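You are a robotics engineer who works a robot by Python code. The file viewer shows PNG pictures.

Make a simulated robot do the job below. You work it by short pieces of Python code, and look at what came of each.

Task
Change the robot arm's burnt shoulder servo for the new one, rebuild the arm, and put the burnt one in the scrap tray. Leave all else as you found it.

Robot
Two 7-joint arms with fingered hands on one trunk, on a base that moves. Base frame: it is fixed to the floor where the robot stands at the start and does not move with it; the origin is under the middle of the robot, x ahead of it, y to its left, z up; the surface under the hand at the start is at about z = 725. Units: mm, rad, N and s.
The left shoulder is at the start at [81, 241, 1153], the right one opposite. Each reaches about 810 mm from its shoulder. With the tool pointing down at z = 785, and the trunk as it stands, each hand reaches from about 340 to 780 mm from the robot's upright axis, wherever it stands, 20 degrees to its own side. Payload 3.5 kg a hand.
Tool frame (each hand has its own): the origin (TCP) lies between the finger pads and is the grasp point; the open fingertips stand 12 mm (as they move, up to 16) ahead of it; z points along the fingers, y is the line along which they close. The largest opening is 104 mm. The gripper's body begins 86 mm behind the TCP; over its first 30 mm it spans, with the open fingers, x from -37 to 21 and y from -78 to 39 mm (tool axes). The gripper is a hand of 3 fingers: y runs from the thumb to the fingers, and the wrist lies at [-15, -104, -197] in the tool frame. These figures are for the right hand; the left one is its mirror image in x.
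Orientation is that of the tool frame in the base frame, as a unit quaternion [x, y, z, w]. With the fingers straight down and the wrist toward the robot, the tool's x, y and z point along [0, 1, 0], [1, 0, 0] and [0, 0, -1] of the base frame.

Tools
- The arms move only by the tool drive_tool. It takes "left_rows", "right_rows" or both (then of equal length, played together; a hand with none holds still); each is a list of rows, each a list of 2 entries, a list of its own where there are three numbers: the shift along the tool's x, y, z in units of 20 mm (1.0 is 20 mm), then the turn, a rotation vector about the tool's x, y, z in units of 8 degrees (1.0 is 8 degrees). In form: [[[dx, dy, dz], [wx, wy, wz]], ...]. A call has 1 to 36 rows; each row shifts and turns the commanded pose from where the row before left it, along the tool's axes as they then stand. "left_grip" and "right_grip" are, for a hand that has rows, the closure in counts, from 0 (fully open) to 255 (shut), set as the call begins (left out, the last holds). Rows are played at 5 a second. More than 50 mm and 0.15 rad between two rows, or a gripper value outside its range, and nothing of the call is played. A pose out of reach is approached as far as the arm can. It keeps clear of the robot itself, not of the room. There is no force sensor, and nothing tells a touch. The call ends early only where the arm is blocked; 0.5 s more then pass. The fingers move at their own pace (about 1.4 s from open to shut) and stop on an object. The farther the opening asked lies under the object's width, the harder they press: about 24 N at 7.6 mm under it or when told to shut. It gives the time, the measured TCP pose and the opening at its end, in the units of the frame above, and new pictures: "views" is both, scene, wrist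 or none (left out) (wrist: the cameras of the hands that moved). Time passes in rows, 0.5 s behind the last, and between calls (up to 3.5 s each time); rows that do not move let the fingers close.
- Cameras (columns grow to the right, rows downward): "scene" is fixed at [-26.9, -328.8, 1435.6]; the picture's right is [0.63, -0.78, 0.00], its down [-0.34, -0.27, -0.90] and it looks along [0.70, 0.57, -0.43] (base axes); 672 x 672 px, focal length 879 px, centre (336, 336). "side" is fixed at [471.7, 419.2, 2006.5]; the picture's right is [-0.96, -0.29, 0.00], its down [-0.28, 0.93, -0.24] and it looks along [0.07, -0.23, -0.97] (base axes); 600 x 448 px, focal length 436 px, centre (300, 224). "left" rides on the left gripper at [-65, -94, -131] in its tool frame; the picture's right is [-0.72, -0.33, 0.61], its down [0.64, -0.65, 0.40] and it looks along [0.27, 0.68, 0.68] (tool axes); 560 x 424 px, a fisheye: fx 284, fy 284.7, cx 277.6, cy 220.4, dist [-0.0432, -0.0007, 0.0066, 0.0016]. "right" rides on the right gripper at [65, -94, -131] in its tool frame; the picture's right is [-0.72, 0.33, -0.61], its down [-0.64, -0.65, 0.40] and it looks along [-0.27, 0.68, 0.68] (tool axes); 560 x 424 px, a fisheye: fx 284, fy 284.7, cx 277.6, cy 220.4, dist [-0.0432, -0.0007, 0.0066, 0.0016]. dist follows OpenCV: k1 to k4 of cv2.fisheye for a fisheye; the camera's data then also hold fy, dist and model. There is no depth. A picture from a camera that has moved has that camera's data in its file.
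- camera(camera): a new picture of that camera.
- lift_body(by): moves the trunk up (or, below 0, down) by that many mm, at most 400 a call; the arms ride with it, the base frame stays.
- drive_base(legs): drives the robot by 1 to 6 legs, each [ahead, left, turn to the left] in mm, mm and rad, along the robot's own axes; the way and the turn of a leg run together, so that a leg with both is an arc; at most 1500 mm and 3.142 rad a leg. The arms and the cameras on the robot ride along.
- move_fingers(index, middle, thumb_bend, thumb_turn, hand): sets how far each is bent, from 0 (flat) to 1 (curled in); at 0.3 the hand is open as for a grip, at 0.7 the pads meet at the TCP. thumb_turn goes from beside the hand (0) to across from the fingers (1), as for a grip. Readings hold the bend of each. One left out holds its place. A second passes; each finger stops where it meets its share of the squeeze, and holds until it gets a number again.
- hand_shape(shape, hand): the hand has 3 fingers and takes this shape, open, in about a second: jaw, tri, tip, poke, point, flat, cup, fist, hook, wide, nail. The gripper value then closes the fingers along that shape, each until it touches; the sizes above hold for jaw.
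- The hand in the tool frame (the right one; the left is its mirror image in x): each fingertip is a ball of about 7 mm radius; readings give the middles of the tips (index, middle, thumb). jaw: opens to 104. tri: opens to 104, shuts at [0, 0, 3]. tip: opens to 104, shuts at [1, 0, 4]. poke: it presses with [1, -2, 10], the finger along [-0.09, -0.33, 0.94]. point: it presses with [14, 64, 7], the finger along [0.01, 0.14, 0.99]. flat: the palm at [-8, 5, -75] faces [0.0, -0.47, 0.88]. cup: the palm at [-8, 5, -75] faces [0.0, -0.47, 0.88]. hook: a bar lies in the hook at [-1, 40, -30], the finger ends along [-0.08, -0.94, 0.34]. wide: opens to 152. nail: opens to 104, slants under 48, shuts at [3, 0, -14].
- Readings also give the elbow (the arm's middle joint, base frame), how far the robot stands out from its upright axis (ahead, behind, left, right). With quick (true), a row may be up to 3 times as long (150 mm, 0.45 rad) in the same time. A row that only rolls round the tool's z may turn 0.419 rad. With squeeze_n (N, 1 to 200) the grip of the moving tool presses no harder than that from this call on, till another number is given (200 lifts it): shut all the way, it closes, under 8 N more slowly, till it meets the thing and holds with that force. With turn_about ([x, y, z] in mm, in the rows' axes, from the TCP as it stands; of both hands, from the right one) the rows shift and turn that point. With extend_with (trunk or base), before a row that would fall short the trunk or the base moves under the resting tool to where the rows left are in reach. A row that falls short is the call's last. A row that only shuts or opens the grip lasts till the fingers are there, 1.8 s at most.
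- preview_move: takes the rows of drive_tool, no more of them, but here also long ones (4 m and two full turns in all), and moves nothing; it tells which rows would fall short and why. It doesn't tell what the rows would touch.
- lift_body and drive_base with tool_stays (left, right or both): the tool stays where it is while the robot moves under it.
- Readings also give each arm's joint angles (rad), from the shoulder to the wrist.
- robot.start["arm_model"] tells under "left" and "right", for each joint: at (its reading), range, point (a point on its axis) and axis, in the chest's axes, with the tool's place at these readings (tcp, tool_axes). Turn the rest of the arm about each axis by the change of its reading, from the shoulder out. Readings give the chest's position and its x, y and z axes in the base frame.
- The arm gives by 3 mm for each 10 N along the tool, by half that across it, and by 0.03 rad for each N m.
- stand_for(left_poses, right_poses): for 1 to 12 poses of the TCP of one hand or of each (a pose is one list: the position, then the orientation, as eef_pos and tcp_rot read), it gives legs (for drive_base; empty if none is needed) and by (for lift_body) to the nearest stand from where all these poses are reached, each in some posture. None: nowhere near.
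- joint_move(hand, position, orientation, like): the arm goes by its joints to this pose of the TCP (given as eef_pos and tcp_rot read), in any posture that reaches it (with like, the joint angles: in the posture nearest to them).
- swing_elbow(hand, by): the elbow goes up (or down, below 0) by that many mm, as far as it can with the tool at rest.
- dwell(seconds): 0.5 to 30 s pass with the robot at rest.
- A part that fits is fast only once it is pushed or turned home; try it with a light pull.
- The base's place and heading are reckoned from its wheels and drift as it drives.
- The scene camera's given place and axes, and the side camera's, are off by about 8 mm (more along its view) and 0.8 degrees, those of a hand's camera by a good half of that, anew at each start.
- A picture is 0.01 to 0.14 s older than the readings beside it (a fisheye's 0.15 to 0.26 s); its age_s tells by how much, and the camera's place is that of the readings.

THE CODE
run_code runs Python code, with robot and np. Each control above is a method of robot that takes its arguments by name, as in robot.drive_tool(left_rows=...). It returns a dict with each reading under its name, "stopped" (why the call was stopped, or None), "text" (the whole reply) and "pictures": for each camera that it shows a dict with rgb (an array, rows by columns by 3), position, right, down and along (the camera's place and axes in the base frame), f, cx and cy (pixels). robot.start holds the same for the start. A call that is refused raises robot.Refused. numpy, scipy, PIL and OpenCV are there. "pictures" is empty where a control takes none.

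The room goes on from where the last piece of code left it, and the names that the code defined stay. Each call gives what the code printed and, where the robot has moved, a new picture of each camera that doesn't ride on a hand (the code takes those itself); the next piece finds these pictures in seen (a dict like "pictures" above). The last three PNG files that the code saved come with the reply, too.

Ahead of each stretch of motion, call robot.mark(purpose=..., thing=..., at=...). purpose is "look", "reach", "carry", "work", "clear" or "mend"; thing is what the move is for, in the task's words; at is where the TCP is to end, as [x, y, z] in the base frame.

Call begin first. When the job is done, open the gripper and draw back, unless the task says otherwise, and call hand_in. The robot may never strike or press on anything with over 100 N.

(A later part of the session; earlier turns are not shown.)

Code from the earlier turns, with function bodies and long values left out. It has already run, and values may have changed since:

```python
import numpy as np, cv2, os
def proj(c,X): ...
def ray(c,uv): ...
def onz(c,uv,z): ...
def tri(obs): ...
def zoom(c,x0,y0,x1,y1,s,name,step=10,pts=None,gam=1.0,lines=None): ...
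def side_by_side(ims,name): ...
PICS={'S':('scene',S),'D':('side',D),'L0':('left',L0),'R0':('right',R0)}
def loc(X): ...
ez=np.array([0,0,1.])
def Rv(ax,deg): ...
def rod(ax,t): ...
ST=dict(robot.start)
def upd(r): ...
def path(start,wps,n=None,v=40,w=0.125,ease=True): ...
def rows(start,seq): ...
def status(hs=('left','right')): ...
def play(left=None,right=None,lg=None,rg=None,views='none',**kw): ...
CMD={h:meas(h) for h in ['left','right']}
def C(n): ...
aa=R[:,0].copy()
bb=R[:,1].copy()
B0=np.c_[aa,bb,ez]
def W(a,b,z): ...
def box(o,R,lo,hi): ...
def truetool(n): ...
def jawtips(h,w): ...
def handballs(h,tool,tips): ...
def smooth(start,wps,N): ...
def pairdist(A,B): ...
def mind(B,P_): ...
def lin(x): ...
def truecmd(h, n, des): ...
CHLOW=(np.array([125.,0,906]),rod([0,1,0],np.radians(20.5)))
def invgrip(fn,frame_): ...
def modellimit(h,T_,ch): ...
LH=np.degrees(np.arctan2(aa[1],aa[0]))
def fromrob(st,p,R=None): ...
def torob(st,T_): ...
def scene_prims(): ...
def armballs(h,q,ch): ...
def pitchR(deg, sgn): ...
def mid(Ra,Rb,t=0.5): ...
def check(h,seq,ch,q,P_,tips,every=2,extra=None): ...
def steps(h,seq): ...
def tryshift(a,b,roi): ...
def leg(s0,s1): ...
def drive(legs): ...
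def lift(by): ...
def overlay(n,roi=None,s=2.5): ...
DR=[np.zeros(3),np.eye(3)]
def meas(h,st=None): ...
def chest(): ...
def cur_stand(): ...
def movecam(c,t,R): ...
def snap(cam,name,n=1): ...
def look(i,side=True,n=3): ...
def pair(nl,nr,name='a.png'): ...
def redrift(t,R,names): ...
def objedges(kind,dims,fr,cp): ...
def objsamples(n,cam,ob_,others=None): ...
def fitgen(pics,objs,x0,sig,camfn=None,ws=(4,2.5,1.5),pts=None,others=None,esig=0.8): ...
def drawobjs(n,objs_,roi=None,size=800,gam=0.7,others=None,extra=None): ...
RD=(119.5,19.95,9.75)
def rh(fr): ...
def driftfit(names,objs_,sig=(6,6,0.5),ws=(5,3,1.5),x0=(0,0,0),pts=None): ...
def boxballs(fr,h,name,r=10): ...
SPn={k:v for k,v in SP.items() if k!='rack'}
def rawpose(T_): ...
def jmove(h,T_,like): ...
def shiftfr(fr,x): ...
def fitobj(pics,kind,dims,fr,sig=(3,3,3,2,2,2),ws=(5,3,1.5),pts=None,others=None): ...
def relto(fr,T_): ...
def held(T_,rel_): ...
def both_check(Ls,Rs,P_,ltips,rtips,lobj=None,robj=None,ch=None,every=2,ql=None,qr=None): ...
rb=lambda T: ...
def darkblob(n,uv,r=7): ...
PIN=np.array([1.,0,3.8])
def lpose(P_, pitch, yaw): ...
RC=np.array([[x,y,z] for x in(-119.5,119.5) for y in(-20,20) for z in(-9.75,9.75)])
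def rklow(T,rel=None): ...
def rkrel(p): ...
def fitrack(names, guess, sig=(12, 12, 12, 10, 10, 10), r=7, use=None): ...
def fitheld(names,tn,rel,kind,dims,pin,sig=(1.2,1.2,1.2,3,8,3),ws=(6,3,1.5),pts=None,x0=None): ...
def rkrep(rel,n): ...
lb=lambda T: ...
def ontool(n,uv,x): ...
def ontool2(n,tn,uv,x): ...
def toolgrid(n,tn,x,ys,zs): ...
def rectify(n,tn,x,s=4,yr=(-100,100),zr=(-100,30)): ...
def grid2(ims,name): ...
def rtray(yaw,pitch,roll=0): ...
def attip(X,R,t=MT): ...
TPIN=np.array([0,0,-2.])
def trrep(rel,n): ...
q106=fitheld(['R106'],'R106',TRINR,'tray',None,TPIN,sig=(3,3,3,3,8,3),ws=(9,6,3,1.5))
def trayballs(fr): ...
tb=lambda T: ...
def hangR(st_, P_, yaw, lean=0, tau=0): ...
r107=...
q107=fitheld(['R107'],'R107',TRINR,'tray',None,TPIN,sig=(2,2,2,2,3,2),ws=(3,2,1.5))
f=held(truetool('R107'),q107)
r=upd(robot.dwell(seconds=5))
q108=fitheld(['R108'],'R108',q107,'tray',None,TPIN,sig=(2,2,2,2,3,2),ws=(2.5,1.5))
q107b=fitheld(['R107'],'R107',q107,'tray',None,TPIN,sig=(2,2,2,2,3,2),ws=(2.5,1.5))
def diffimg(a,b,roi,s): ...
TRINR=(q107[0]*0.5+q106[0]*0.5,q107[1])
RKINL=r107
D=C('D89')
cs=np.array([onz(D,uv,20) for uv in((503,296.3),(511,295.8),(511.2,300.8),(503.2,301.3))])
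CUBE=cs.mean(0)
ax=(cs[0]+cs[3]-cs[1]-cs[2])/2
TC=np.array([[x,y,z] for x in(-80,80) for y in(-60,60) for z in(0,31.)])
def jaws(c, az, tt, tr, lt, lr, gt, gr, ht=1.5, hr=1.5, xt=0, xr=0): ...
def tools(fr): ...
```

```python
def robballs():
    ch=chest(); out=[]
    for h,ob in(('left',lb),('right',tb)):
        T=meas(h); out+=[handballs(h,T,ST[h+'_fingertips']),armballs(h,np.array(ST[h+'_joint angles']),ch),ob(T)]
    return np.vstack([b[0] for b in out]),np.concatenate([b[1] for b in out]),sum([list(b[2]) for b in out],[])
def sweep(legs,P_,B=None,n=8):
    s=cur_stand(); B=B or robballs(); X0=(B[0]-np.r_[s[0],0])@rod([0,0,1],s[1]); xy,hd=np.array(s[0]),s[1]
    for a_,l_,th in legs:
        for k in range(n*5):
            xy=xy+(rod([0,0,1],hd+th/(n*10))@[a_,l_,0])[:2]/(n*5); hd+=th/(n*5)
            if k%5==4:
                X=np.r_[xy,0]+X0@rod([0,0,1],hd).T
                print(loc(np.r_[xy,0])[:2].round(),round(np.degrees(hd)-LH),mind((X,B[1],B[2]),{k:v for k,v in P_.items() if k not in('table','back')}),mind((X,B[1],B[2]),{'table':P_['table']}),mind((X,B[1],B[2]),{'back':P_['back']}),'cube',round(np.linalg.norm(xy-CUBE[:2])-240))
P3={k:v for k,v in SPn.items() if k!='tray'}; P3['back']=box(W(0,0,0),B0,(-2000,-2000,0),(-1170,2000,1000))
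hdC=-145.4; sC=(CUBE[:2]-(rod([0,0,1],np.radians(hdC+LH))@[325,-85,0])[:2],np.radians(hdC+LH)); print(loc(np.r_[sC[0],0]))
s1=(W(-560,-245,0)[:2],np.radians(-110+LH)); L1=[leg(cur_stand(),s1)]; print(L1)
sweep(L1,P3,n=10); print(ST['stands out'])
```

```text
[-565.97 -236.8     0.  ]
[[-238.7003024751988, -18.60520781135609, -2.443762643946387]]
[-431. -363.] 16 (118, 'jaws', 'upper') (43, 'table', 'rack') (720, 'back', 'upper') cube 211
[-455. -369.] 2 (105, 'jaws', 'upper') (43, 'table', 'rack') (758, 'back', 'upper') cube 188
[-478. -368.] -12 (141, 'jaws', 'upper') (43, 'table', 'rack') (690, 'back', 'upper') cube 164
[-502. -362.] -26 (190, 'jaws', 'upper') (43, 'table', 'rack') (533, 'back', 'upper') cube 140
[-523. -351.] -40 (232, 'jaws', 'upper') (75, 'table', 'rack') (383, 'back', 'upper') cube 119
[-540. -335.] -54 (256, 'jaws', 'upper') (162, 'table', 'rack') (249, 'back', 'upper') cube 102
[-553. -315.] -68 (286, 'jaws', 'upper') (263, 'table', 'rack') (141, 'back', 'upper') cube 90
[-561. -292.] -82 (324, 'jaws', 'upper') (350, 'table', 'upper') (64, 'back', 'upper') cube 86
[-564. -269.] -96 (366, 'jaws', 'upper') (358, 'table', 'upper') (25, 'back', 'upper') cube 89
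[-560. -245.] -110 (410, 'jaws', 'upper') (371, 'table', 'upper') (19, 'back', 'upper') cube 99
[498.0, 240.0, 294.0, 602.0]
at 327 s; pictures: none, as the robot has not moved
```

```python
S2_REAL=cur_stand(); DR_S2=(DR[0].copy(),DR[1].copy()); PARKL_R=torob(S2_REAL,CMD['left']); PK_R=torob(S2_REAL,CMD['right'])
s1=(W(-550,-285,0)[:2],np.radians(-78+LH)); L1=[leg(cur_stand(),s1)]; print(L1)
sweep(L1,P3,n=5)
robot.mark(purpose='mend',thing='fallen camera cube: drive to it with rack and tray as tongs',at=list(map(float,CUBE+ez*145)))
r=drive(L1)
for h in CMD: CMD[h]=meas(h)
look(109); pair('L109','R109')
q109=fitheld(['R109'],'R109',q107,'tray',None,TPIN,sig=(2,2,2,2,3,2),ws=(3,2,1.5)); trrep(q109,'R109')
r109=fitheld(['L109'],'L109',r107,'box',RD,PIN); rkrep(r109,'L109')
```

```text
[[-180.5974557915398, 5.090347577664958, -1.8852572833082013]]
[-444. -363.] 8 (106, 'jaws', 'upper') (43, 'table', 'rack') (741, 'back', 'upper') cube 198
[-480. -360.] -13 (140, 'jaws', 'upper') (43, 'table', 'rack') (677, 'back', 'upper') cube 162
[-513. -345.] -35 (209, 'jaws', 'upper') (51, 'table', 'rack') (440, 'back', 'upper') cube 129
[-537. -318.] -56 (249, 'jaws', 'upper') (173, 'table', 'rack') (234, 'back', 'upper') cube 106
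[-550. -285.] -78 (296, 'jaws', 'upper') (327, 'table', 'rack') (91, 'back', 'upper') cube 98
t 332.5 stopped None stand [-548.4 -280.8    0. ] -76.41 out [498.0, 240.0, 294.0, 602.0]
left loc [-516.55 -689.69  993.2 ] err(loc) [1.02 2.89 0.71] rot err deg [ 0.1  -0.18 -0.15] w 33.4 tips [[-5.6, 23.2, 4.1], [11.1, 24.2, 4.2], [0.0, -25.4, 3.4]] q [2.143, -0.019, -1.627, 2.138, 1.019, -1.595, 1.031] el [-265. -600. 1220.]
right loc [-712.6  -789.45  919.3 ] err(loc) [-0.13  4.25 -0.7 ] rot err deg [ 0.31  0.07 -0.09] w 118.1 tips [[5.9, 62.9, -0.5], [-11.7, 65.4, 1.0], [-0.6, -65.0, -1.9]] q [0.714, 1.295, -0.394, 2.297, 1.391, -1.133, -0.546] el [-1026.  -556.  1048.]
fit [-0.31 -0.58 -0.88  0.19 -0.82 -0.56] sd [0.45 0.44 0.38 0.23 0.2  0.2 ] n 92 med 0.10
p 22.5 yaw 2.1 twist 1.2 tips [[-64.6, 61.1, 28.9], [-69.9, 64.1, 12.1], [-73.0, -66.5, 20.7]] o [ 5.9  3.6 71.8]
fit [ 0.74 -0.04 -1.33  0.65 -0.24 -0.1 ] sd [0.46 0.49 0.64 0.28 0.21 0.38] n 94 med 0.19
p 37.8 yaw -1.5 twist 3.1 tips [[-95.4, 25.4, 7.6], [-105.6, 26.8, -5.6], [-98.1, -23.0, 1.0]] low 770.7
at 332 s; pictures: scene, side, a.png
```

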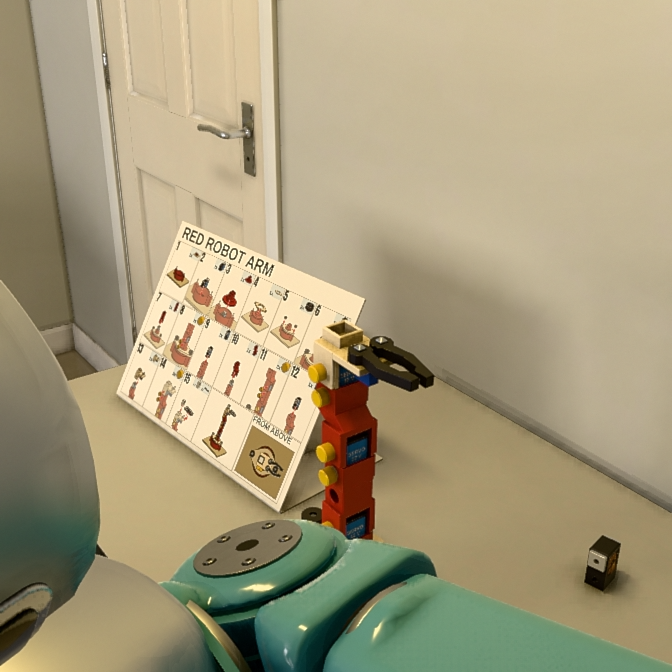

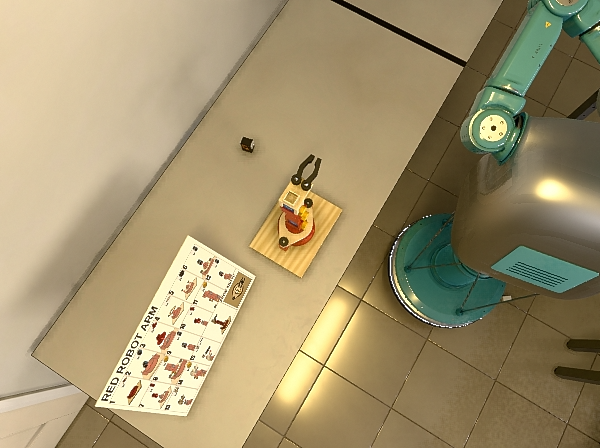

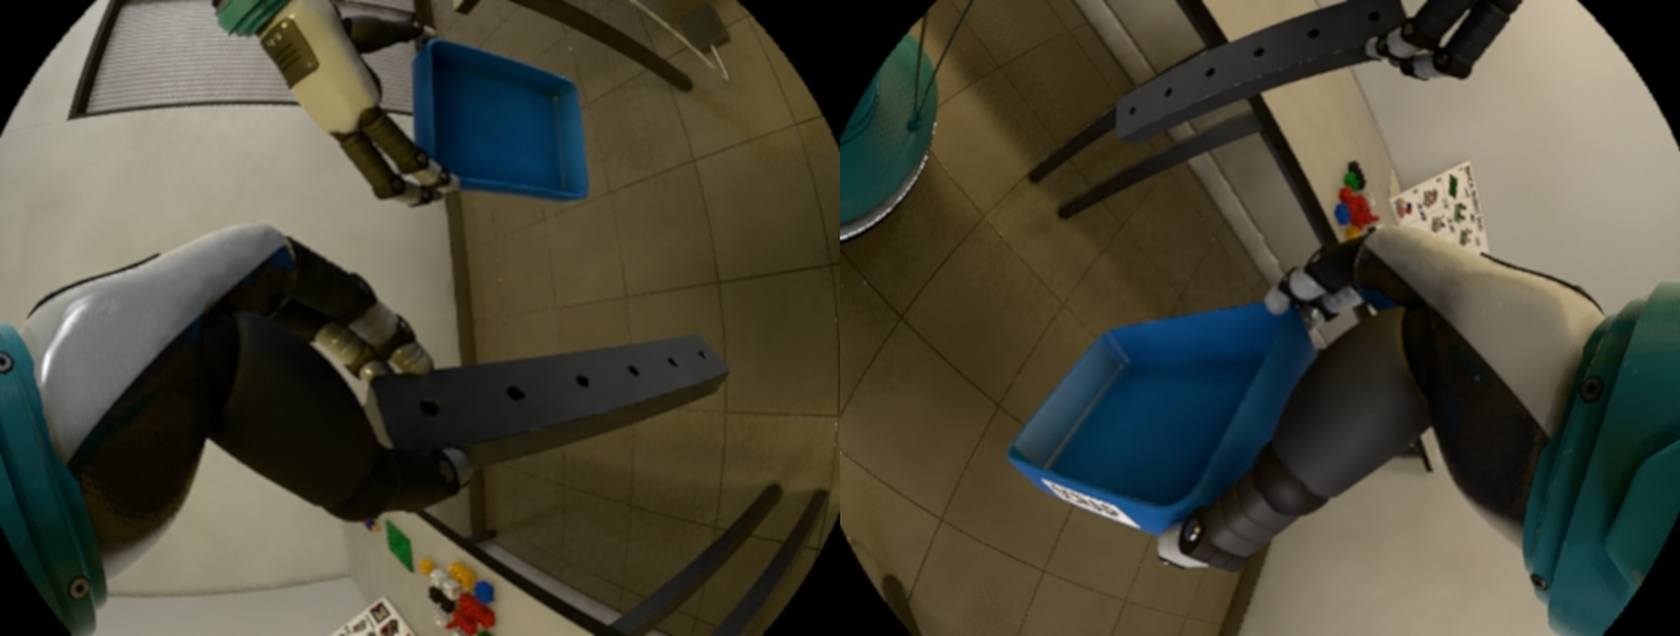

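```python
TRINR=(q109[0],q109[1]); RKINL=(r109[0]*0.5+r107[0]*0.5,r109[1])
st=cur_stand()
fr0=jaws((325,-85),0,5,3,0,8,34,36); TR0,TL0=tools(fr0); print(TR0[0],TL0[0])
UP=310
RDY={'right':(TR0[0]+ez*UP,TR0[1]),'left':(TL0[0]+ez*UP,TL0[1])}
Rs=smooth(CMD['right'],[fromrob(st,(420,-235,720),mid(torob(st,CMD['right'])[1],RDY['right'][1])),fromrob(st,*RDY['right'])],18)
Ls=smooth(CMD['left'],[fromrob(st,(430,-25,790),mid(torob(st,CMD['left'])[1],RDY['left'][1],0.7)),fromrob(st,*RDY['left'])],18)
print(steps('right',Rs),steps('left',Ls))
both_check(Ls,Rs,P3,jawtips('left',34),ST['right_fingertips'],lobj=lb,robj=tb,every=2)
pv=robot.preview_move(left_rows=rows(CMD['left'],Ls),right_rows=rows(CMD['right'],Rs)); print(pv['text'][:300])
```

```text
[ 318.61 -168.29  154.98] [350.65 -19.42 223.92]
(np.float64(41.3), np.float64(0.034)) (np.float64(39.3), np.float64(0.087))
1 L [-511. -693.  977.] [ 2.1  0.  -1.7  2.2  1.  -1.6  1. ] e0 (286, 'jaws', 'upper') | R [-710. -787.  902.] [ 0.7  1.3 -0.4  2.3  1.3 -1.1 -0.6] e0 (99, 'back', 'upper') | pair (107, 'index', 'index')
3 L [-498. -700.  935.] [ 2.   0.1 -1.8  2.2  0.8 -1.5  1. ] e0 (286, 'jaws', 'upper') | R [-702. -779.  859.] [ 0.6  1.3 -0.5  2.3  1.2 -1.  -0.6] e0 (97, 'back', 'upper') | pair (107, 'index', 'index')
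5 L [-482. -704.  872.] [ 1.8  0.3 -1.9  2.3  0.5 -1.3  0.8] e0 (278, 'table', 'rack') | R [-691. -765.  796.] [ 0.5  1.2 -0.6  2.3  1.1 -0.9 -0.6] e0 (100, 'back', 'upper') | pair (106, 'index', 'index')
7 L [-472. -705.  800.] [ 1.6  0.4 -1.9  2.2  0.3 -1.   0.6] e0 (244, 'table', 'fore') | R [-679. -745.  724.] [ 0.4  1.1 -0.7  2.2  0.9 -0.8 -0.7] e0 (113, 'back', 'upper') | pair (100, 'index', 'middle')
9 L [-470. -698.  722.] [ 1.3  0.5 -1.9  2.   0.1 -0.8  0.5] e0 (172, 'table', 'fore') | R [-666. -719.  647.] [ 0.3  1.  -0.8  2.   0.8 -0.7 -0.8] e0 (133, 'back', 'upper') | pair (87, 'index', 'middle')
11 L [-473. -679.  652.] [ 1.1  0.5 -1.8  1.8 -0.1 -0.7  0.4] e0 (114, 'table', 'fore') | R [-655. -690.  578.] [ 0.3  0.9 -0.9  1.8  0.7 -0.5 -0.9] e0 (156, 'back', 'upper') | pair (74, 'index', 'middle')
13 L [-478. -655.  590.] [ 0.9  0.4 -1.8  1.7 -0.2 -0.5  0.4] e0 (72, 'table', 'fore') | R [-645. -660.  519.] [ 0.3  0.8 -1.   1.6  0.7 -0.4 -1. ] e0 (180, 'back', 'upper') | pair (62, 'index', 'middle')
15 L [-483. -635.  550.] [ 0.7  0.4 -1.7  1.5 -0.3 -0.4  0.3] e0 (53, 'table', 'fore') | R [-639. -639.  480.] [ 0.3  0.7 -1.1  1.5  0.7 -0.3 -1.1] e0 (199, 'back', 'upper') | pair (53, 'index', 'middle')
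17 L [-485. -626.  534.] [ 0.6  0.4 -1.6  1.5 -0.3 -0.3  0.2] e0 (45, 'table', 'fore') | R [-637. -630.  465.] [ 0.3  0.6 -1.1  1.4  0.7 -0.3 -1.1] e0 (208, 'back', 'upper') | pair (50, 'index', 'middle')
every row is in reach
left fingertips at the last pose, as now bent (base frame): [[-82.0, -348.0, 529.0], [-83.0, -362.0, 537.0], [-33.0, -356.0, 529.0]]
right fingertips at the last pose, as now bent (base frame): [[-144.0, -314.0, 457.0], [-141.0, -330.0, 461.0], [-271.0, -319.0, 476.0]]
at 332 s; pictures: scene, side
```

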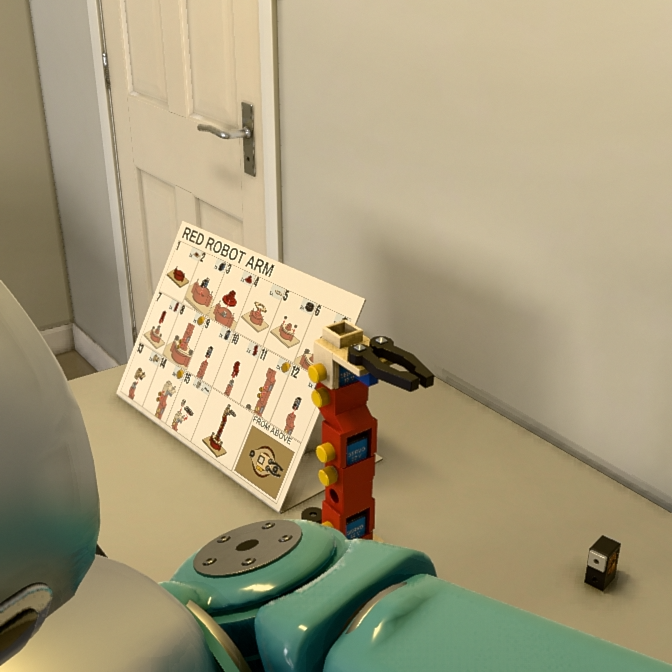

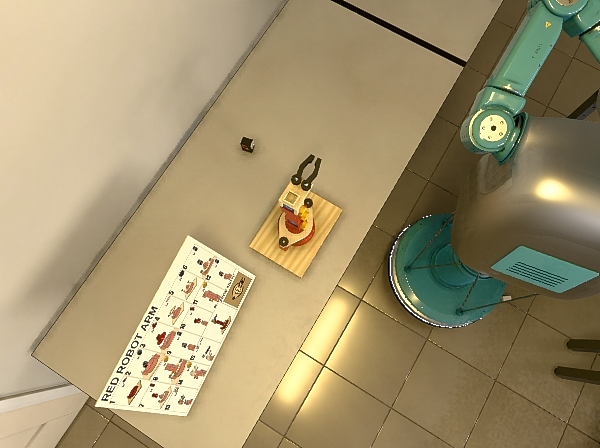

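```python
Ls=smooth(CMD['left'],[fromrob(st,(420,-30,830),mid(torob(st,CMD['left'])[1],RDY['left'][1],0.7)),fromrob(st,RDY['left'][0]+[25,0,150],RDY['left'][1])],18)
both_check(Ls,Rs,P3,jawtips('left',34),ST['right_fingertips'],lobj=lb,robj=tb,every=6)
pv=robot.preview_move(left_rows=rows(CMD['left'],Ls),right_rows=rows(CMD['right'],Rs)); print(pv['text'][:100])
if pv['text'].startswith('every row'):
    r=play(left=Ls,right=Rs); print(ST['stands out'],torob(cur_stand(),chest())[0])
    L2=[leg(cur_stand(),sC)]; print(L2); sweep(L2,P3,n=6)
```

```text
5 L [-493. -698.  912.] [ 1.9  0.2 -1.8  2.3  0.7 -1.4  0.9] e0 (286, 'jaws', 'upper') | R [-691. -765.  796.] [ 0.5  1.2 -0.6  2.3  1.1 -0.9 -0.6] e0 (100, 'back', 'upper') | pair (113, 'rack', 'index')
11 L [-475. -684.  763.] [ 1.3  0.5 -1.8  2.2  0.2 -0.9  0.4] e0 (194, 'table', 'fore') | R [-655. -690.  578.] [ 0.3  0.9 -0.9  1.8  0.7 -0.5 -0.9] e0 (156, 'back', 'upper') | pair (76, 'rack', 'middle')
17 L [-479. -650.  684.] [ 1.   0.6 -1.7  2.   0.1 -0.7  0.1] e0 (118, 'table', 'fore') | R [-637. -630.  465.] [ 0.3  0.6 -1.1  1.4  0.7 -0.3 -1.1] e0 (208, 'back', 'upper') | pair (50, 'rack', 'middle')
every row is in reach
left fingertips at the last pose, as now bent (base frame): [[-82.0, -372.0, 6
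t 337.2 stopped None
left loc [-480.95 -650.22  684.3 ] err(loc) [-1.9   0.27  0.38] rot err deg [0.21 0.   0.07] w 33.5 tips [[-5.6, 23.2, 4.1], [11.0, 23.9, 4.2], [0.0, -25.4, 3.4]] q [1.419, 0.389, -2.213, 2.014, -0.194, -0.726, 0.845] el [-145. -552.  998.]
right loc [-637.05 -634.09  465.7 ] err(loc) [ 0.1  -4.07  0.72] rot err deg [-0.14 -0.32 -0.38] w 117.5 tips [[5.3, 63.9, -0.6], [-11.7, 65.4, 1.0], [-0.6, -65.0, -1.9]] q [0.274, 0.639, -1.096, 1.401, 0.792, -0.278, -1.166] el [-910. -489.  859.]
[430.0, 240.0, 403.0, 476.0] [  75.21    0.58 1120.6 ]
[[-37.01909168629432, -34.12528404777901, -1.2038297240058247]]
[-555. -275.] -88 (330, 'jaws', 'upper') (191, 'table', 'fore') (166, 'back', 'upper') cube 96
[-560. -269.] -99 (377, 'jaws', 'upper') (232, 'table', 'fore') (141, 'back', 'upper') cube 92
[-564. -262.] -111 (426, 'jaws', 'upper') (278, 'table', 'upper') (134, 'back', 'upper') cube 90
[-566. -253.] -122 (473, 'jaws', 'upper') (341, 'table', 'upper') (145, 'back', 'upper') cube 90
[-567. -245.] -134 (519, 'jaws', 'upper') (411, 'table', 'upper') (174, 'back', 'upper') cube 92
[-566. -237.] -145 (561, 'jaws', 'upper') (448, 'table', 'upper') (188, 'back', 'tray') cube 96
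at 337 s; pictures: scene, side
```

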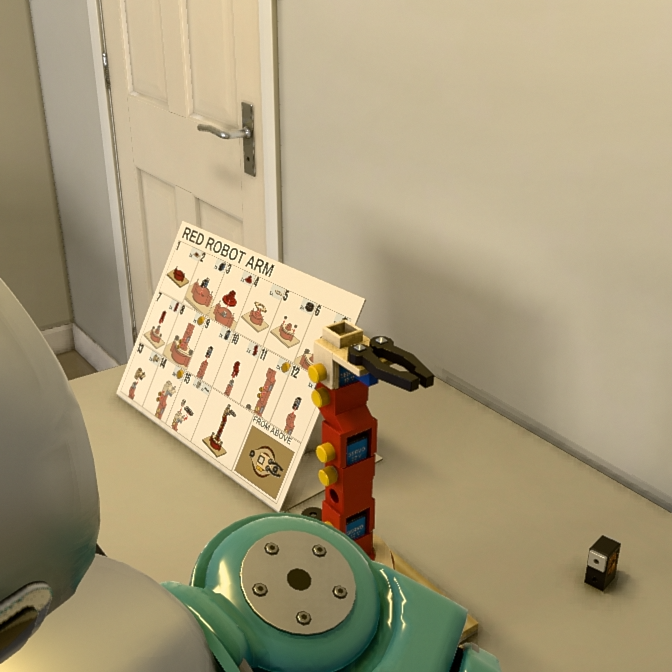

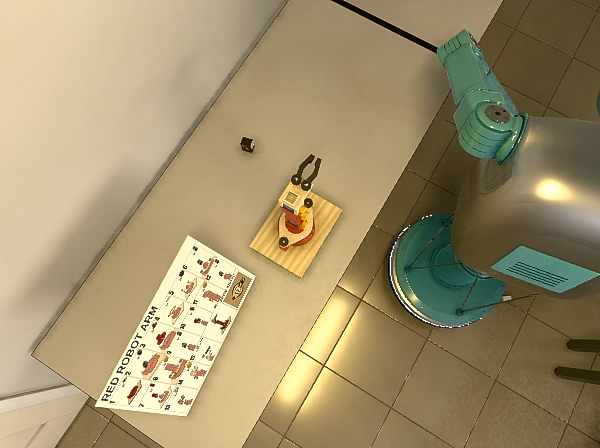

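```python
r=drive(L2); st=cur_stand()
for h in CMD: CMD[h]=meas(h)
print('cube in robot frame',torob(st,(CUBE,np.eye(3)))[0])
Ls=path(CMD['left'],[fromrob(st,*RDY['left'])],n=7)
pv=robot.preview_move(left_rows=rows(CMD['left'],Ls)); print(pv['text'][:100])
if pv['text'].startswith('every row'): r=play(left=Ls)
look(110); pair('L110','R110'); print(proj(C('L110'),CUBE),proj(C('R110'),CUBE),ST['stands out'],ST['trunk travel left (down, up)'])
q110=fitheld(['R110'],'R110',q109,'tray',None,TPIN,sig=(2,2,2,2,3,2),ws=(3,2,1.5)); trrep(q110,'R110')
r110=fitheld(['L110'],'L110',r109,'box',RD,PIN); rkrep(r110,'L110')
```

```text
t 340.7 stopped None stand [-563.4 -237.1    0. ] -143.49 out [430.0, 240.0, 403.0, 476.0]
left loc [-878.74 -444.3   684.3 ] err(loc) [-1.84  0.73  0.38] rot err deg [ 0.17 -0.12  0.12] w 33.5 tips [[-5.6, 23.2, 4.1], [11.0, 23.9, 4.2], [0.0, -25.4, 3.4]] q [1.419, 0.387, -2.213, 2.014, -0.194, -0.726, 0.845] el [-662. -715.  996.]
right loc [-923.96 -292.22  464.2 ] err(loc) [-4.32 -0.78 -0.78] rot err deg [-0.33  0.1  -0.25] w 117.3 tips [[7.6, 64.0, -1.2], [-11.7, 65.4, 1.0], [0.2, -63.4, -2.7]] q [0.274, 0.639, -1.098, 1.401, 0.792, -0.278, -1.166] el [-904.   17.  858.]
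cube in robot frame [323.85 -97.51  10.  ]
every row is in reach
left fingertips at the last pose, as now bent (base frame): [[-370.0, -44.0, 5
t 342.4 stopped None
left loc [-856.05 -428.9   532.5 ] err(loc) [ 0.79  1.19 -1.42] rot err deg [ 0.17 -0.12  0.13] w 33.5 tips [[-5.6, 23.2, 4.1], [11.0, 23.9, 4.2], [0.0, -25.4, 3.4]] q [0.96, 0.314, -2.11, 1.468, -0.663, -0.506, 1.023] el [-614. -653.  894.]
[[508.24 223.26]] [[111.5  223.32]] [369.0, 240.0, 385.0, 476.0] [-214.0, 540.0]
fit [-1.16  2.18  1.34  0.44  1.23  0.52] sd [0.49 0.57 0.42 0.29 0.22 0.2 ] n 90 med 0.17
p 23.7 yaw 1.9 twist 1.9 tips [[-66.2, 60.4, 30.7], [-71.2, 62.0, 14.4], [-73.0, -68.4, 21.1]] o [ 6.3  5.3 73. ]
fit [ 0.19 -0.15  0.71 -0.9   0.82  0.6 ] sd [0.43 0.47 0.6  0.4  0.19 0.54] n 97 med 0.10
p 36.9 yaw -1.2 twist 2.0 tips [[-95.8, 25.6, 7.9], [-105.7, 26.6, -5.4], [-98.7, -22.9, 2.1]] low 310.6
at 342 s; pictures: scene, side, a.png
```

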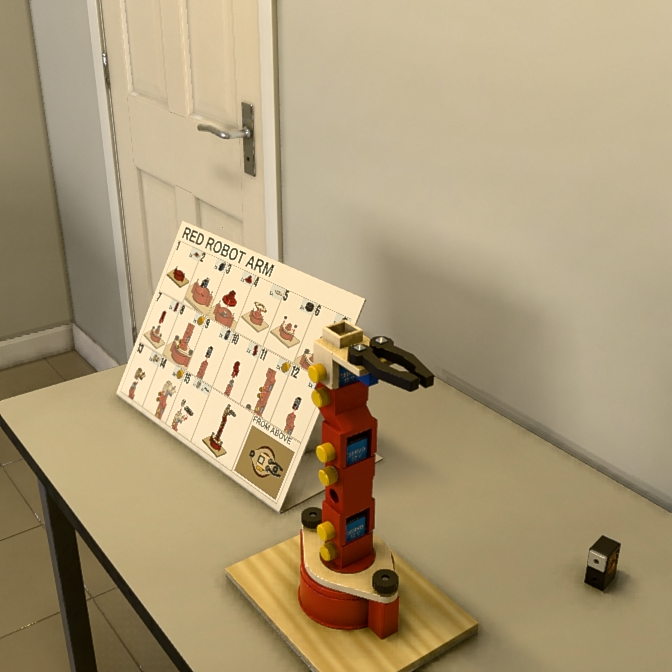

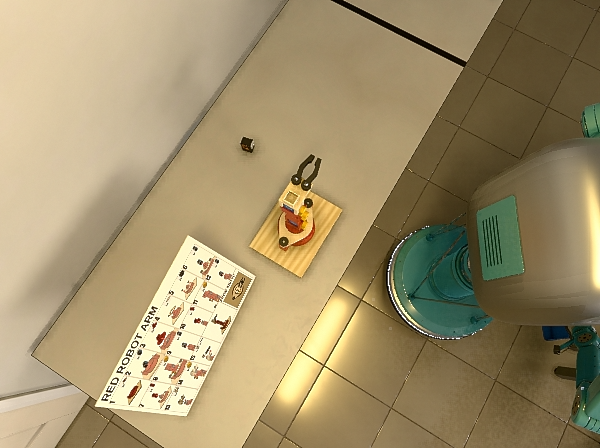

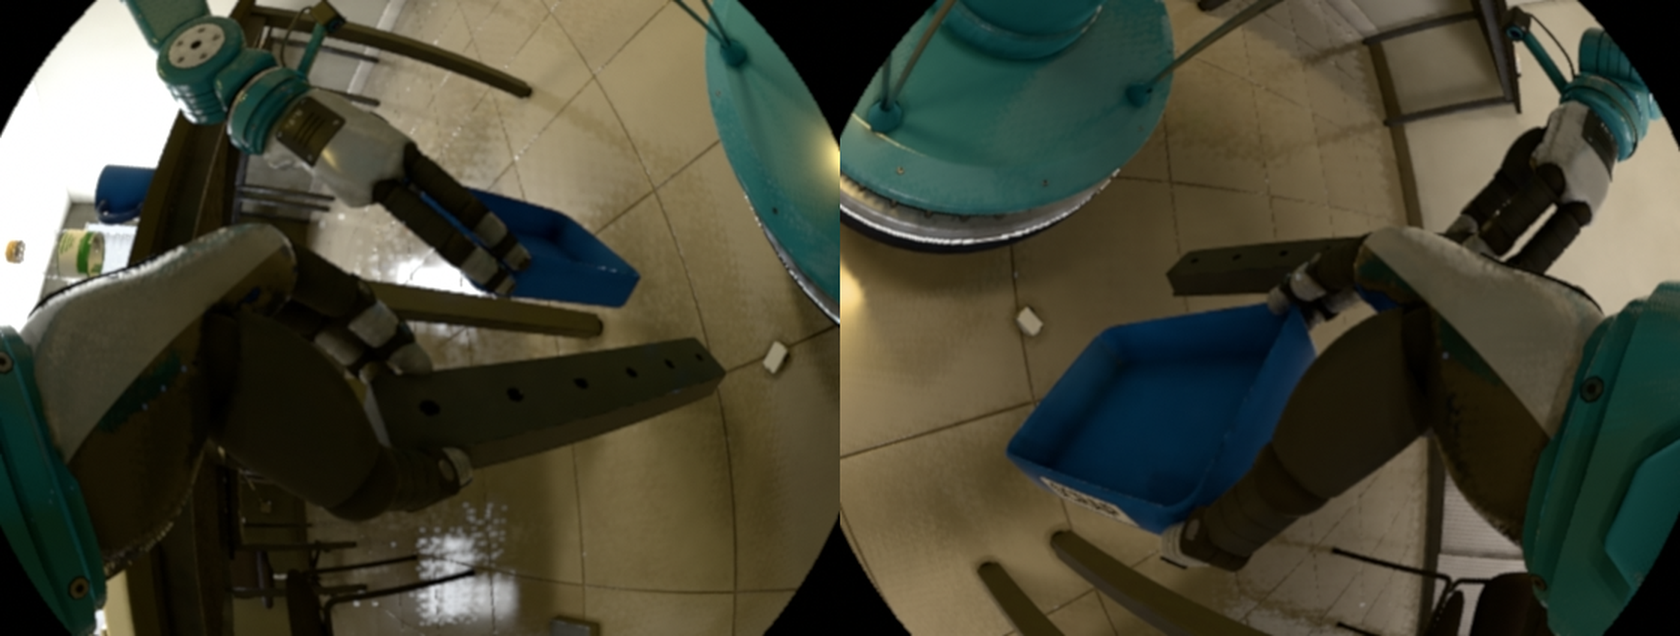

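```python
snap('scene','S110',4)
def brightblob(n,uv,r=14):
    im=PICS[n][1]['rgb'].astype(float).min(2); x,y=int(uv[0]),int(uv[1]); p=im[y-r:y+r+1,x-r:x+r+1]; bg=np.median(np.r_[p[0],p[-1],p[:,0],p[:,-1]]); w=np.clip((p-bg)/(p.max()-bg)*2.5-0.5,0,1); yy,xx=np.mgrid[y-r:y+r+1,x-r:x+r+1]; return np.array([(w*xx).sum(),(w*yy).sum()])/w.sum()+0.5
ul,ur=brightblob('L110',(517,238)),brightblob('R110',(126,214)); X,res=tri([(C('L110'),ul),(C('R110'),ur)]); print(ul,ur,X,res,torob(st,(X,np.eye(3)))[0])
for n,u in(('L110',ul),('R110',ur)): print(torob(st,(onz(C(n),u,11),np.eye(3)))[0])
side_by_side([zoom(C('L110'),497,218,537,258,20,None,step=5),zoom(C('R110'),106,194,146,234,20,None,step=5)],'a.png')
for n,uv in(('L110',(398,217)),('R110',(145,360)),('R110',(98,380)),('L110',(352,61))): print('leg',torob(st,(onz(C(n),uv,0),np.eye(3)))[0].round())
```

```text
[516.53 237.93] [126.43 214.62] [-362.49  -27.97   16.09] [array([-0.1,  0.1]), array([-0.1, -0.1])] [332.14 -60.99  16.09]
[332.76 -62.2   11.  ]
[333.41 -59.22  11.  ]
leg [ 523. -376.    0.]
leg [ 590. -266.    0.]
leg [ 521. -376.    0.]
leg [ 168. -927.    0.]
at 342 s; pictures: a.png
```

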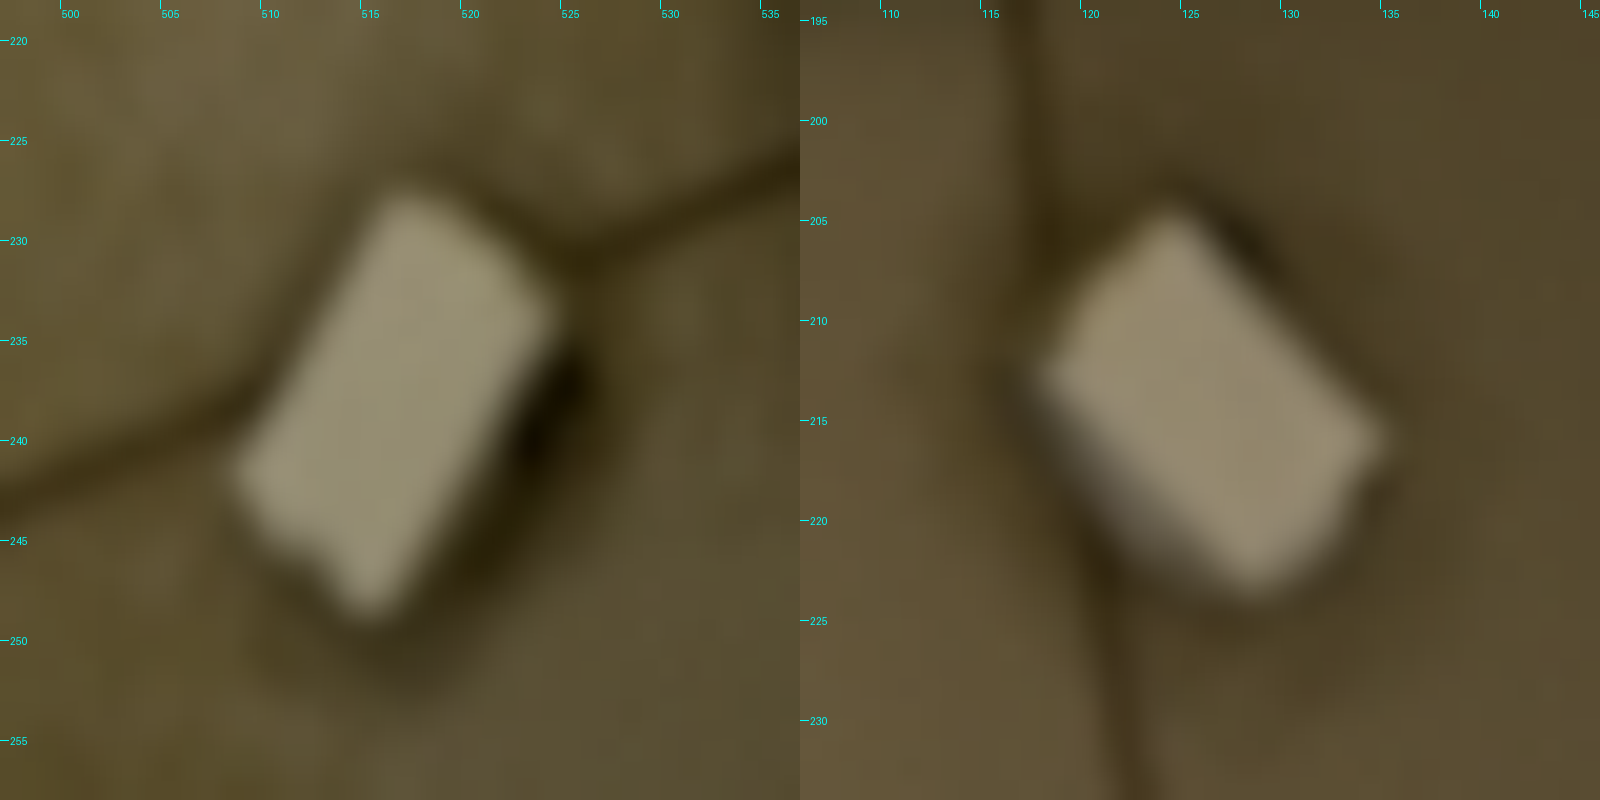

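```python
CUBE_PRED=CUBE.copy(); CUBE=X.copy(); CUBE[2]=10
robot.mark(purpose='mend',thing='fallen camera cube: lower the trunk so the tongs reach the floor',at=list(map(float,CMD['right'][0]-ez*214)))
r=lift(-214); print(ST['stands out']); st=cur_stand()
for h in CMD: print(h,torob(st,meas(h))[0])
look(111); pair('L111','R111')
```

```text
t 345.6 stopped None chest [172.6  -0.3 907.6] 28.2 [0.0, 754.0]
left loc [-857.24 -429.12  318.9 ] err(loc) [-0.39  0.98 -1.42] rot err deg [-0.33 -0.2   0.03] w 33.7 tips [[-5.8, 21.8, 4.1], [11.2, 22.5, 3.0], [0.0, -25.4, 3.4]] q [0.593, 0.457, -1.443, 1.637, -0.456, -0.424, 0.087] el [-542. -647.  617.]
right loc [-925.05 -290.86  253.5 ] err(loc) [-1.09  1.36  0.  ] rot err deg [ 0.11  0.02 -0.02] w 117.2 tips [[5.3, 64.5, -1.0], [-11.7, 65.4, 1.0], [1.1, -63.6, -2.0]] q [0.291, 0.696, -1.023, 1.566, 0.286, -0.237, -0.792] el [-935.    8.  654.]
[369.0, 240.0, 413.0, 492.0]
left [350.39 -20.36 318.9 ]
right [ 322.68 -171.84  253.5 ]
at 346 s; pictures: scene, side, a.png
```

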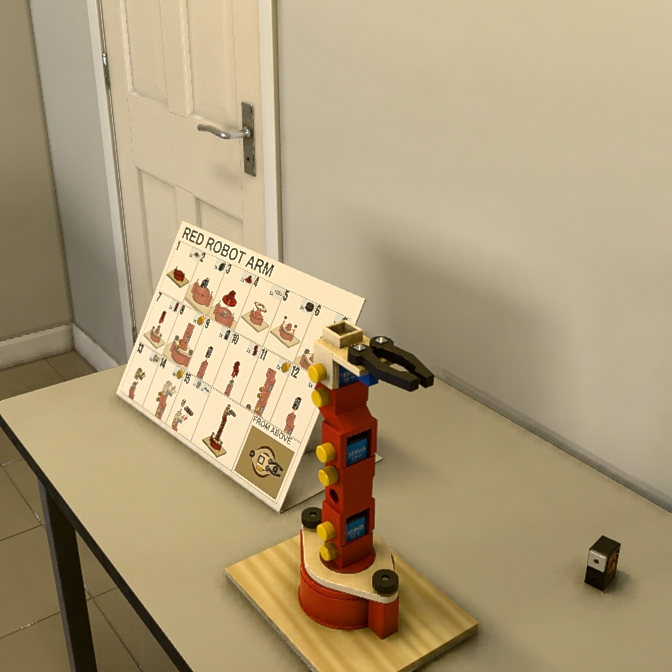

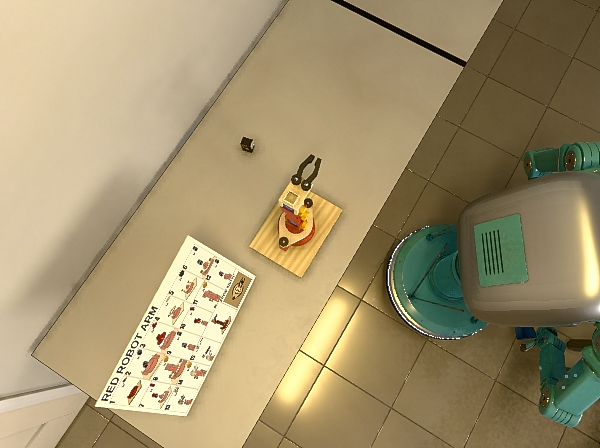

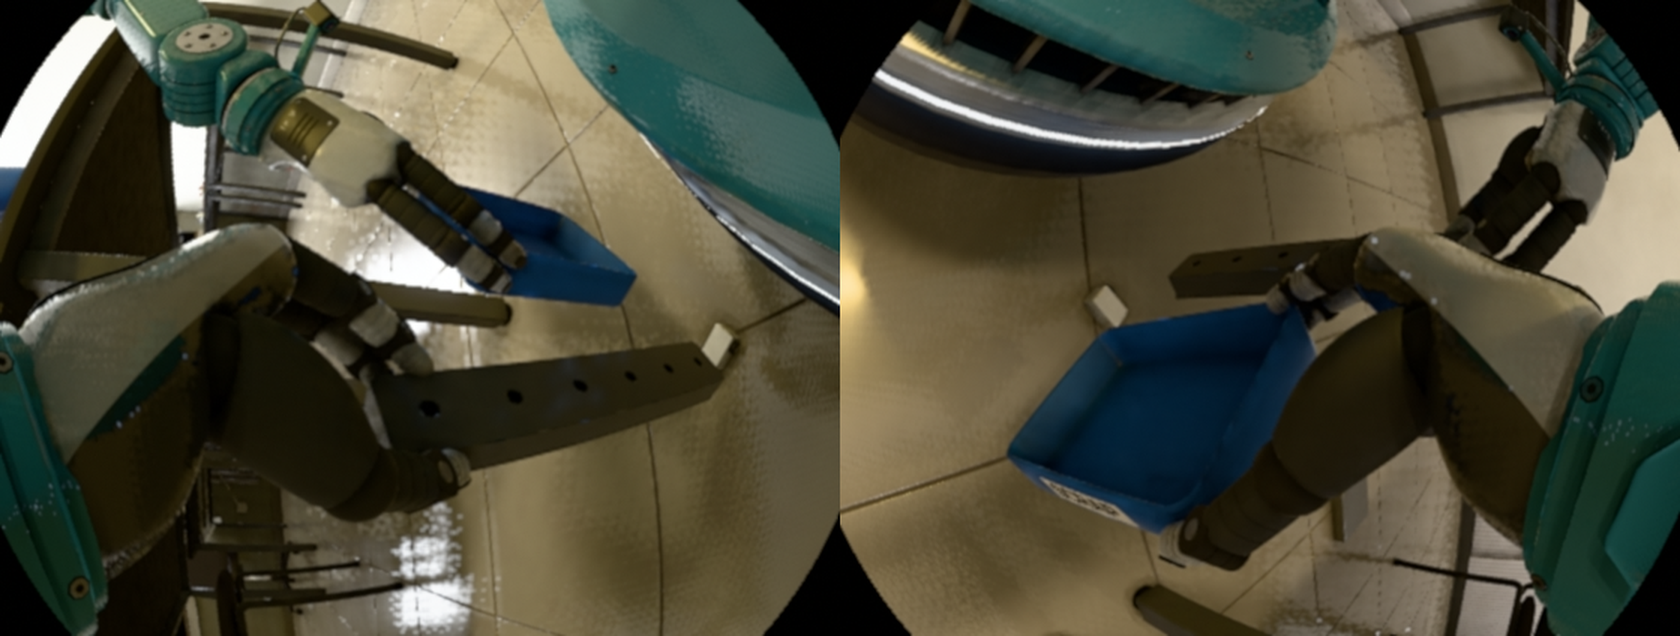

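```python
side_by_side([zoom(C('L111'),455,205,505,255,16,None,step=5,gam=0.7),zoom(C('R111'),152,180,202,230,16,None,step=5,gam=0.7)],'a.png')
q111=fitheld(['R111'],'R111',q110,'tray',None,TPIN,sig=(2,2,2,2,3,2),ws=(3,2,1.5)); trrep(q111,'R111')
r111=fitheld(['L111'],'L111',r110,'box',RD,PIN); rkrep(r111,'L111')
side_by_side([drawobjs('L111',[('tray',None,held(truetool('R111'),q111)),('box',RD,held(truetool('L111'),r111))],roi=(290,110,510,300),size=800,gam=0.6),drawobjs('R111',[('tray',None,held(truetool('R111'),q111)),('box',RD,held(truetool('L111'),r111))],roi=(100,140,360,370),size=800,gam=0.6)],'b.png')
```

```text
fit [ 0.25 -0.31 -0.05  0.22 -0.42 -0.27] sd [0.49 0.55 0.41 0.27 0.22 0.2 ] n 90 med 0.24
p 23.3 yaw 1.6 twist 1.7 tips [[-66.6, 60.8, 30.3], [-71.5, 62.3, 13.9], [-72.7, -67.0, 23.1]] o [ 6.1  4.7 73. ]
fit [ 0.32 -0.05  0.21 -0.59  0.8   1.29] sd [0.46 0.47 0.61 0.42 0.2  0.61] n 94 med 0.12
p 36.1 yaw -1.4 twist 0.7 tips [[-95.8, 24.4, 7.9], [-106.7, 25.0, -5.2], [-98.6, -22.8, 3.1]] low 96.4
at 346 s; pictures: a.png, b.png
```

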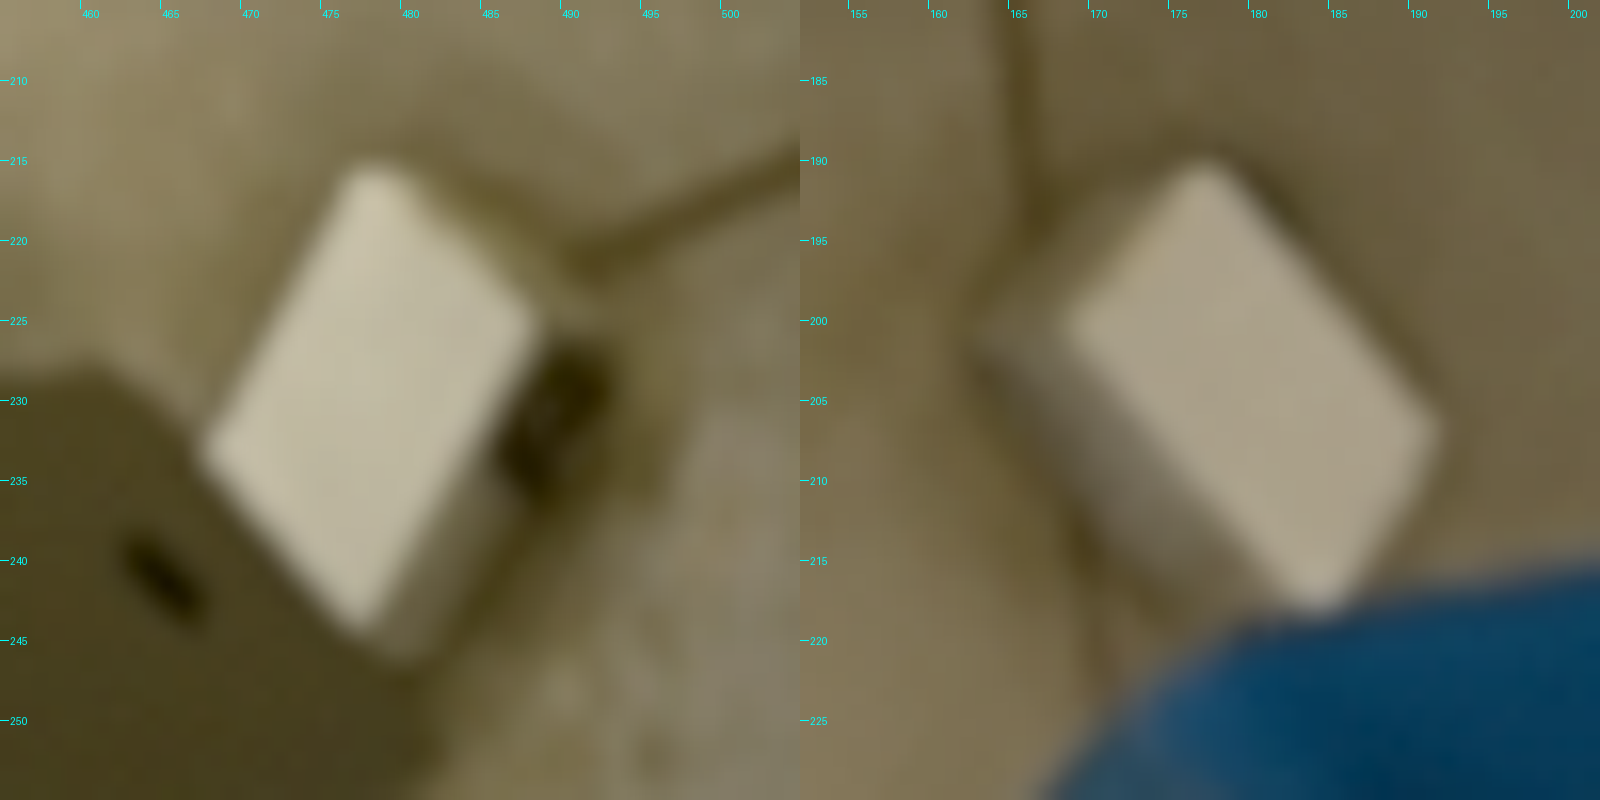

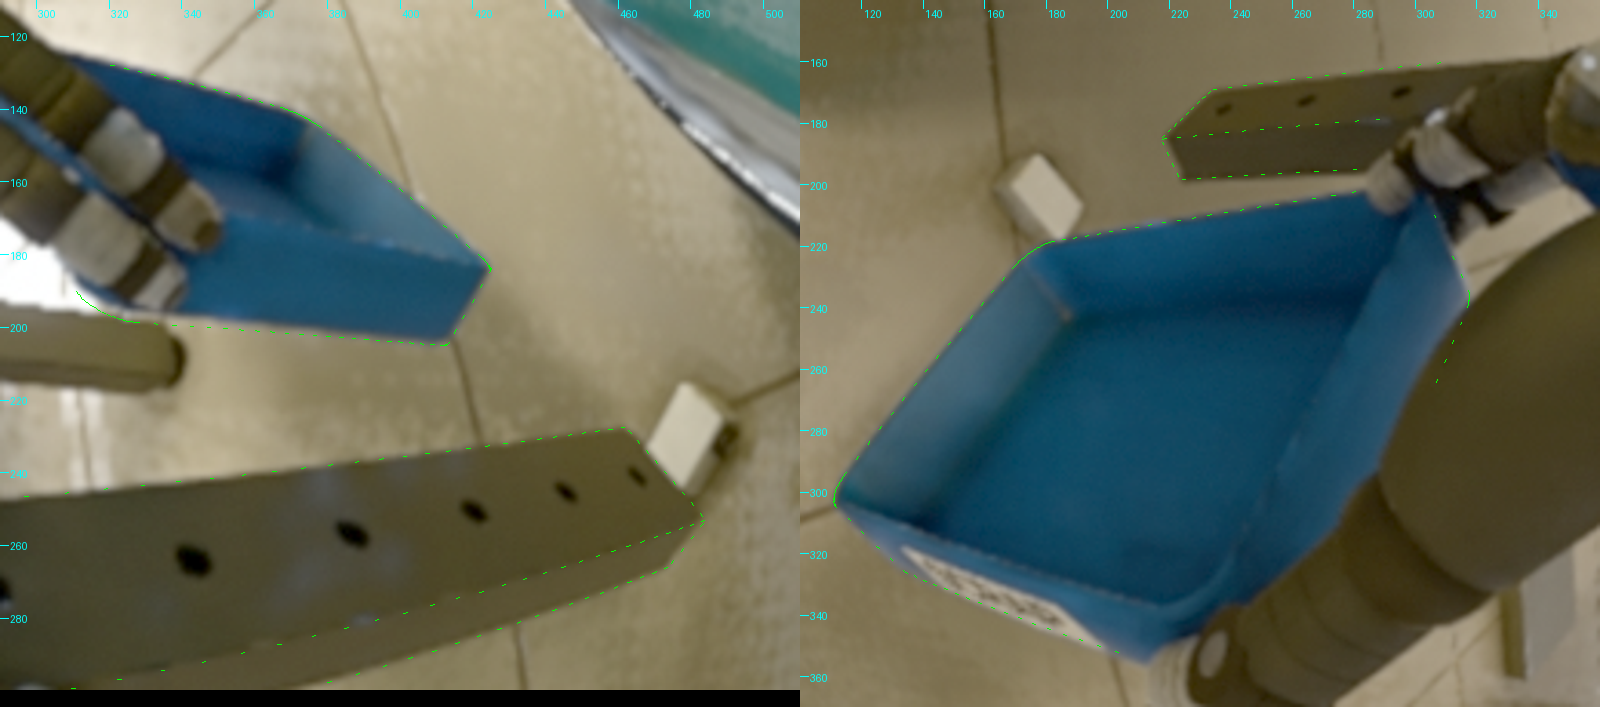

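```python
rb_=lambda X:torob(st,(X,np.eye(3)))[0]
cl=[(477.8,214.3),(489,225),(477.5,245.2),(467,233.5)]; cr=[(168.3,200.3),(177.3,189.2),(192.3,206.8),(184.8,220)]
P4=[]
for a_,b_ in zip(cl,cr):
    X,res=tri([(C('L111'),a_),(C('R111'),b_)]); P4.append(rb_(X)); print(rb_(X).round(1),res)
P4=np.array(P4); ax=(P4[2]+P4[3]-P4[0]-P4[1])/2; print('len',np.linalg.norm(ax),'az',np.degrees(np.arctan2(ax[1],ax[0])),'width',np.linalg.norm(P4[0]-P4[1]),np.linalg.norm(P4[2]-P4[3]),P4.mean(0))
zt=P4[:,2].mean()
# lens centre on the side plane
AZ=np.degrees(np.arctan2(ax[1],ax[0])); Rc=rod([0,0,1],st[1])@Rv(ez,AZ); cc=fromrob(st,P4.mean(0))
c=C('L111')
for yy in(10,13,15):
    d=ray(c,(489.8,231.5)); t=(yy-(c['position']-cc)@Rc[:,1])/(d@Rc[:,1]); print('lens',((c['position']+t*d-cc)@Rc).round(1))
for uv in((480.5,247),(493.5,225.5)): 
    d=ray(c,uv); t=(10-(c['position']-cc)@Rc[:,1])/(d@Rc[:,1]); print('foot',((c['position']+t*d-cc)@Rc).round(1))
```

```text
[313.  -74.8  21.6] [array([-0.1,  0.1]), array([-0.1, -0.1])]
[311.8 -51.5  20.2] [array([ 0.3, -0.4]), array([0.3, 0.4])]
[345.3 -48.1  21.7] [array([-0.6,  0.6]), array([-0.5, -0.6])]
[347.4 -72.4  23.1] [array([-1.9,  1.8]), array([-1.7, -2. ])]
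len 34.13265557387551 az 4.767774584505919 width 23.362484547860685 24.441316819713126 [329.37 -61.71  21.66]
lens [ -5.8  10.  -22.5]
lens [ -7.4  13.  -14.1]
lens [-8.5 15.  -8.6]
foot [ 20.6  10.  -22.4]
foot [-15.8  10.  -23.6]
at 346 s; pictures: none, as the robot has not moved
```

```python
CUBE_R=np.array([329.4,-61.7,11.]); 
TRINR=q111; RKINL=((r111[0]+r110[0])/2,mid(r111[1],r110[1]))
def jawcmd(gt,gr,h,nR,nL,tt=2,tr=5,lt=0,lr=4,xt=-3,xr=-7):
    TR_,TL_=tools(jaws(CUBE_R,AZ,tt,tr,lt,lr,gt,gr,h,h,xt,xr)); return truecmd('right',nR,fromrob(st,*TR_)),truecmd('left',nL,fromrob(st,*TL_))
TR1,TL1=jawcmd(22,25,10,'R111','L111')
Rs=path(CMD['right'],[(TR1[0]+ez*40,TR1[1]),TR1],n=8); Ls=path(CMD['left'],[(TL1[0]+ez*40,TL1[1]),TL1],n=8)
print(torob(st,TR1)[0],torob(st,TL1)[0],steps('right',Rs),steps('left',Ls))
both_check(Ls,Rs,{'back':P3['back']},jawtips('left',34),ST['right_fingertips'],lobj=lb,robj=tb,every=4)
TR2,TL2=jawcmd(8,10,3,'R111','L111')
pv=robot.preview_move(left_rows=rows(CMD['left'],Ls+[TL2]),right_rows=rows(CMD['right'],Rs+[TR2])); print(pv['text'][:200])
print('pair at closed',pairdist(handballs('left',TL2,jawtips('left',34)),handballs('right',TR2,ST['right_fingertips'])),pairdist(lb(TL2),handballs('right',TR2,ST['right_fingertips'])))
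```

```text
[ 325.51 -141.63  162.56] [328.54   1.72 234.27] (np.float64(17.2), np.float64(0.031)) (np.float64(16.8), np.float64(0.037))
3 L [-827. -434.  281.] [ 0.2  0.4 -1.   1.5 -0.9 -0.2  0.2] e0 (311, 'back', 'middle') | R [-910. -316.  211.] [ 0.5  0.6 -1.3  1.3  0.4 -0.  -0.8] e0 (166, 'back', 'upper') | pair (42, 'index', 'middle')
7 L [-827. -434.  234.] [ 0.1  0.1 -0.7  1.1 -1.   0.2 -0. ] e0 (311, 'back', 'middle') | R [-909. -317.  163.] [ 0.6  0.4 -1.4  0.9  0.4  0.2 -0.7] e0 (172, 'back', 'upper') | pair (43, 'index', 'middle')
every row is in reach
left fingertips at the last pose, as now bent (base frame): [[-351.0, -42.0, 223.0], [-363.0, -48.0, 233.0], [-334.0, -88.0, 221.0]]
right fingertips at the last pose, as now ben
pair at closed (22, 'index', 'middle') (16, 'rack', 'middle')
at 346 s; pictures: scene, side
```

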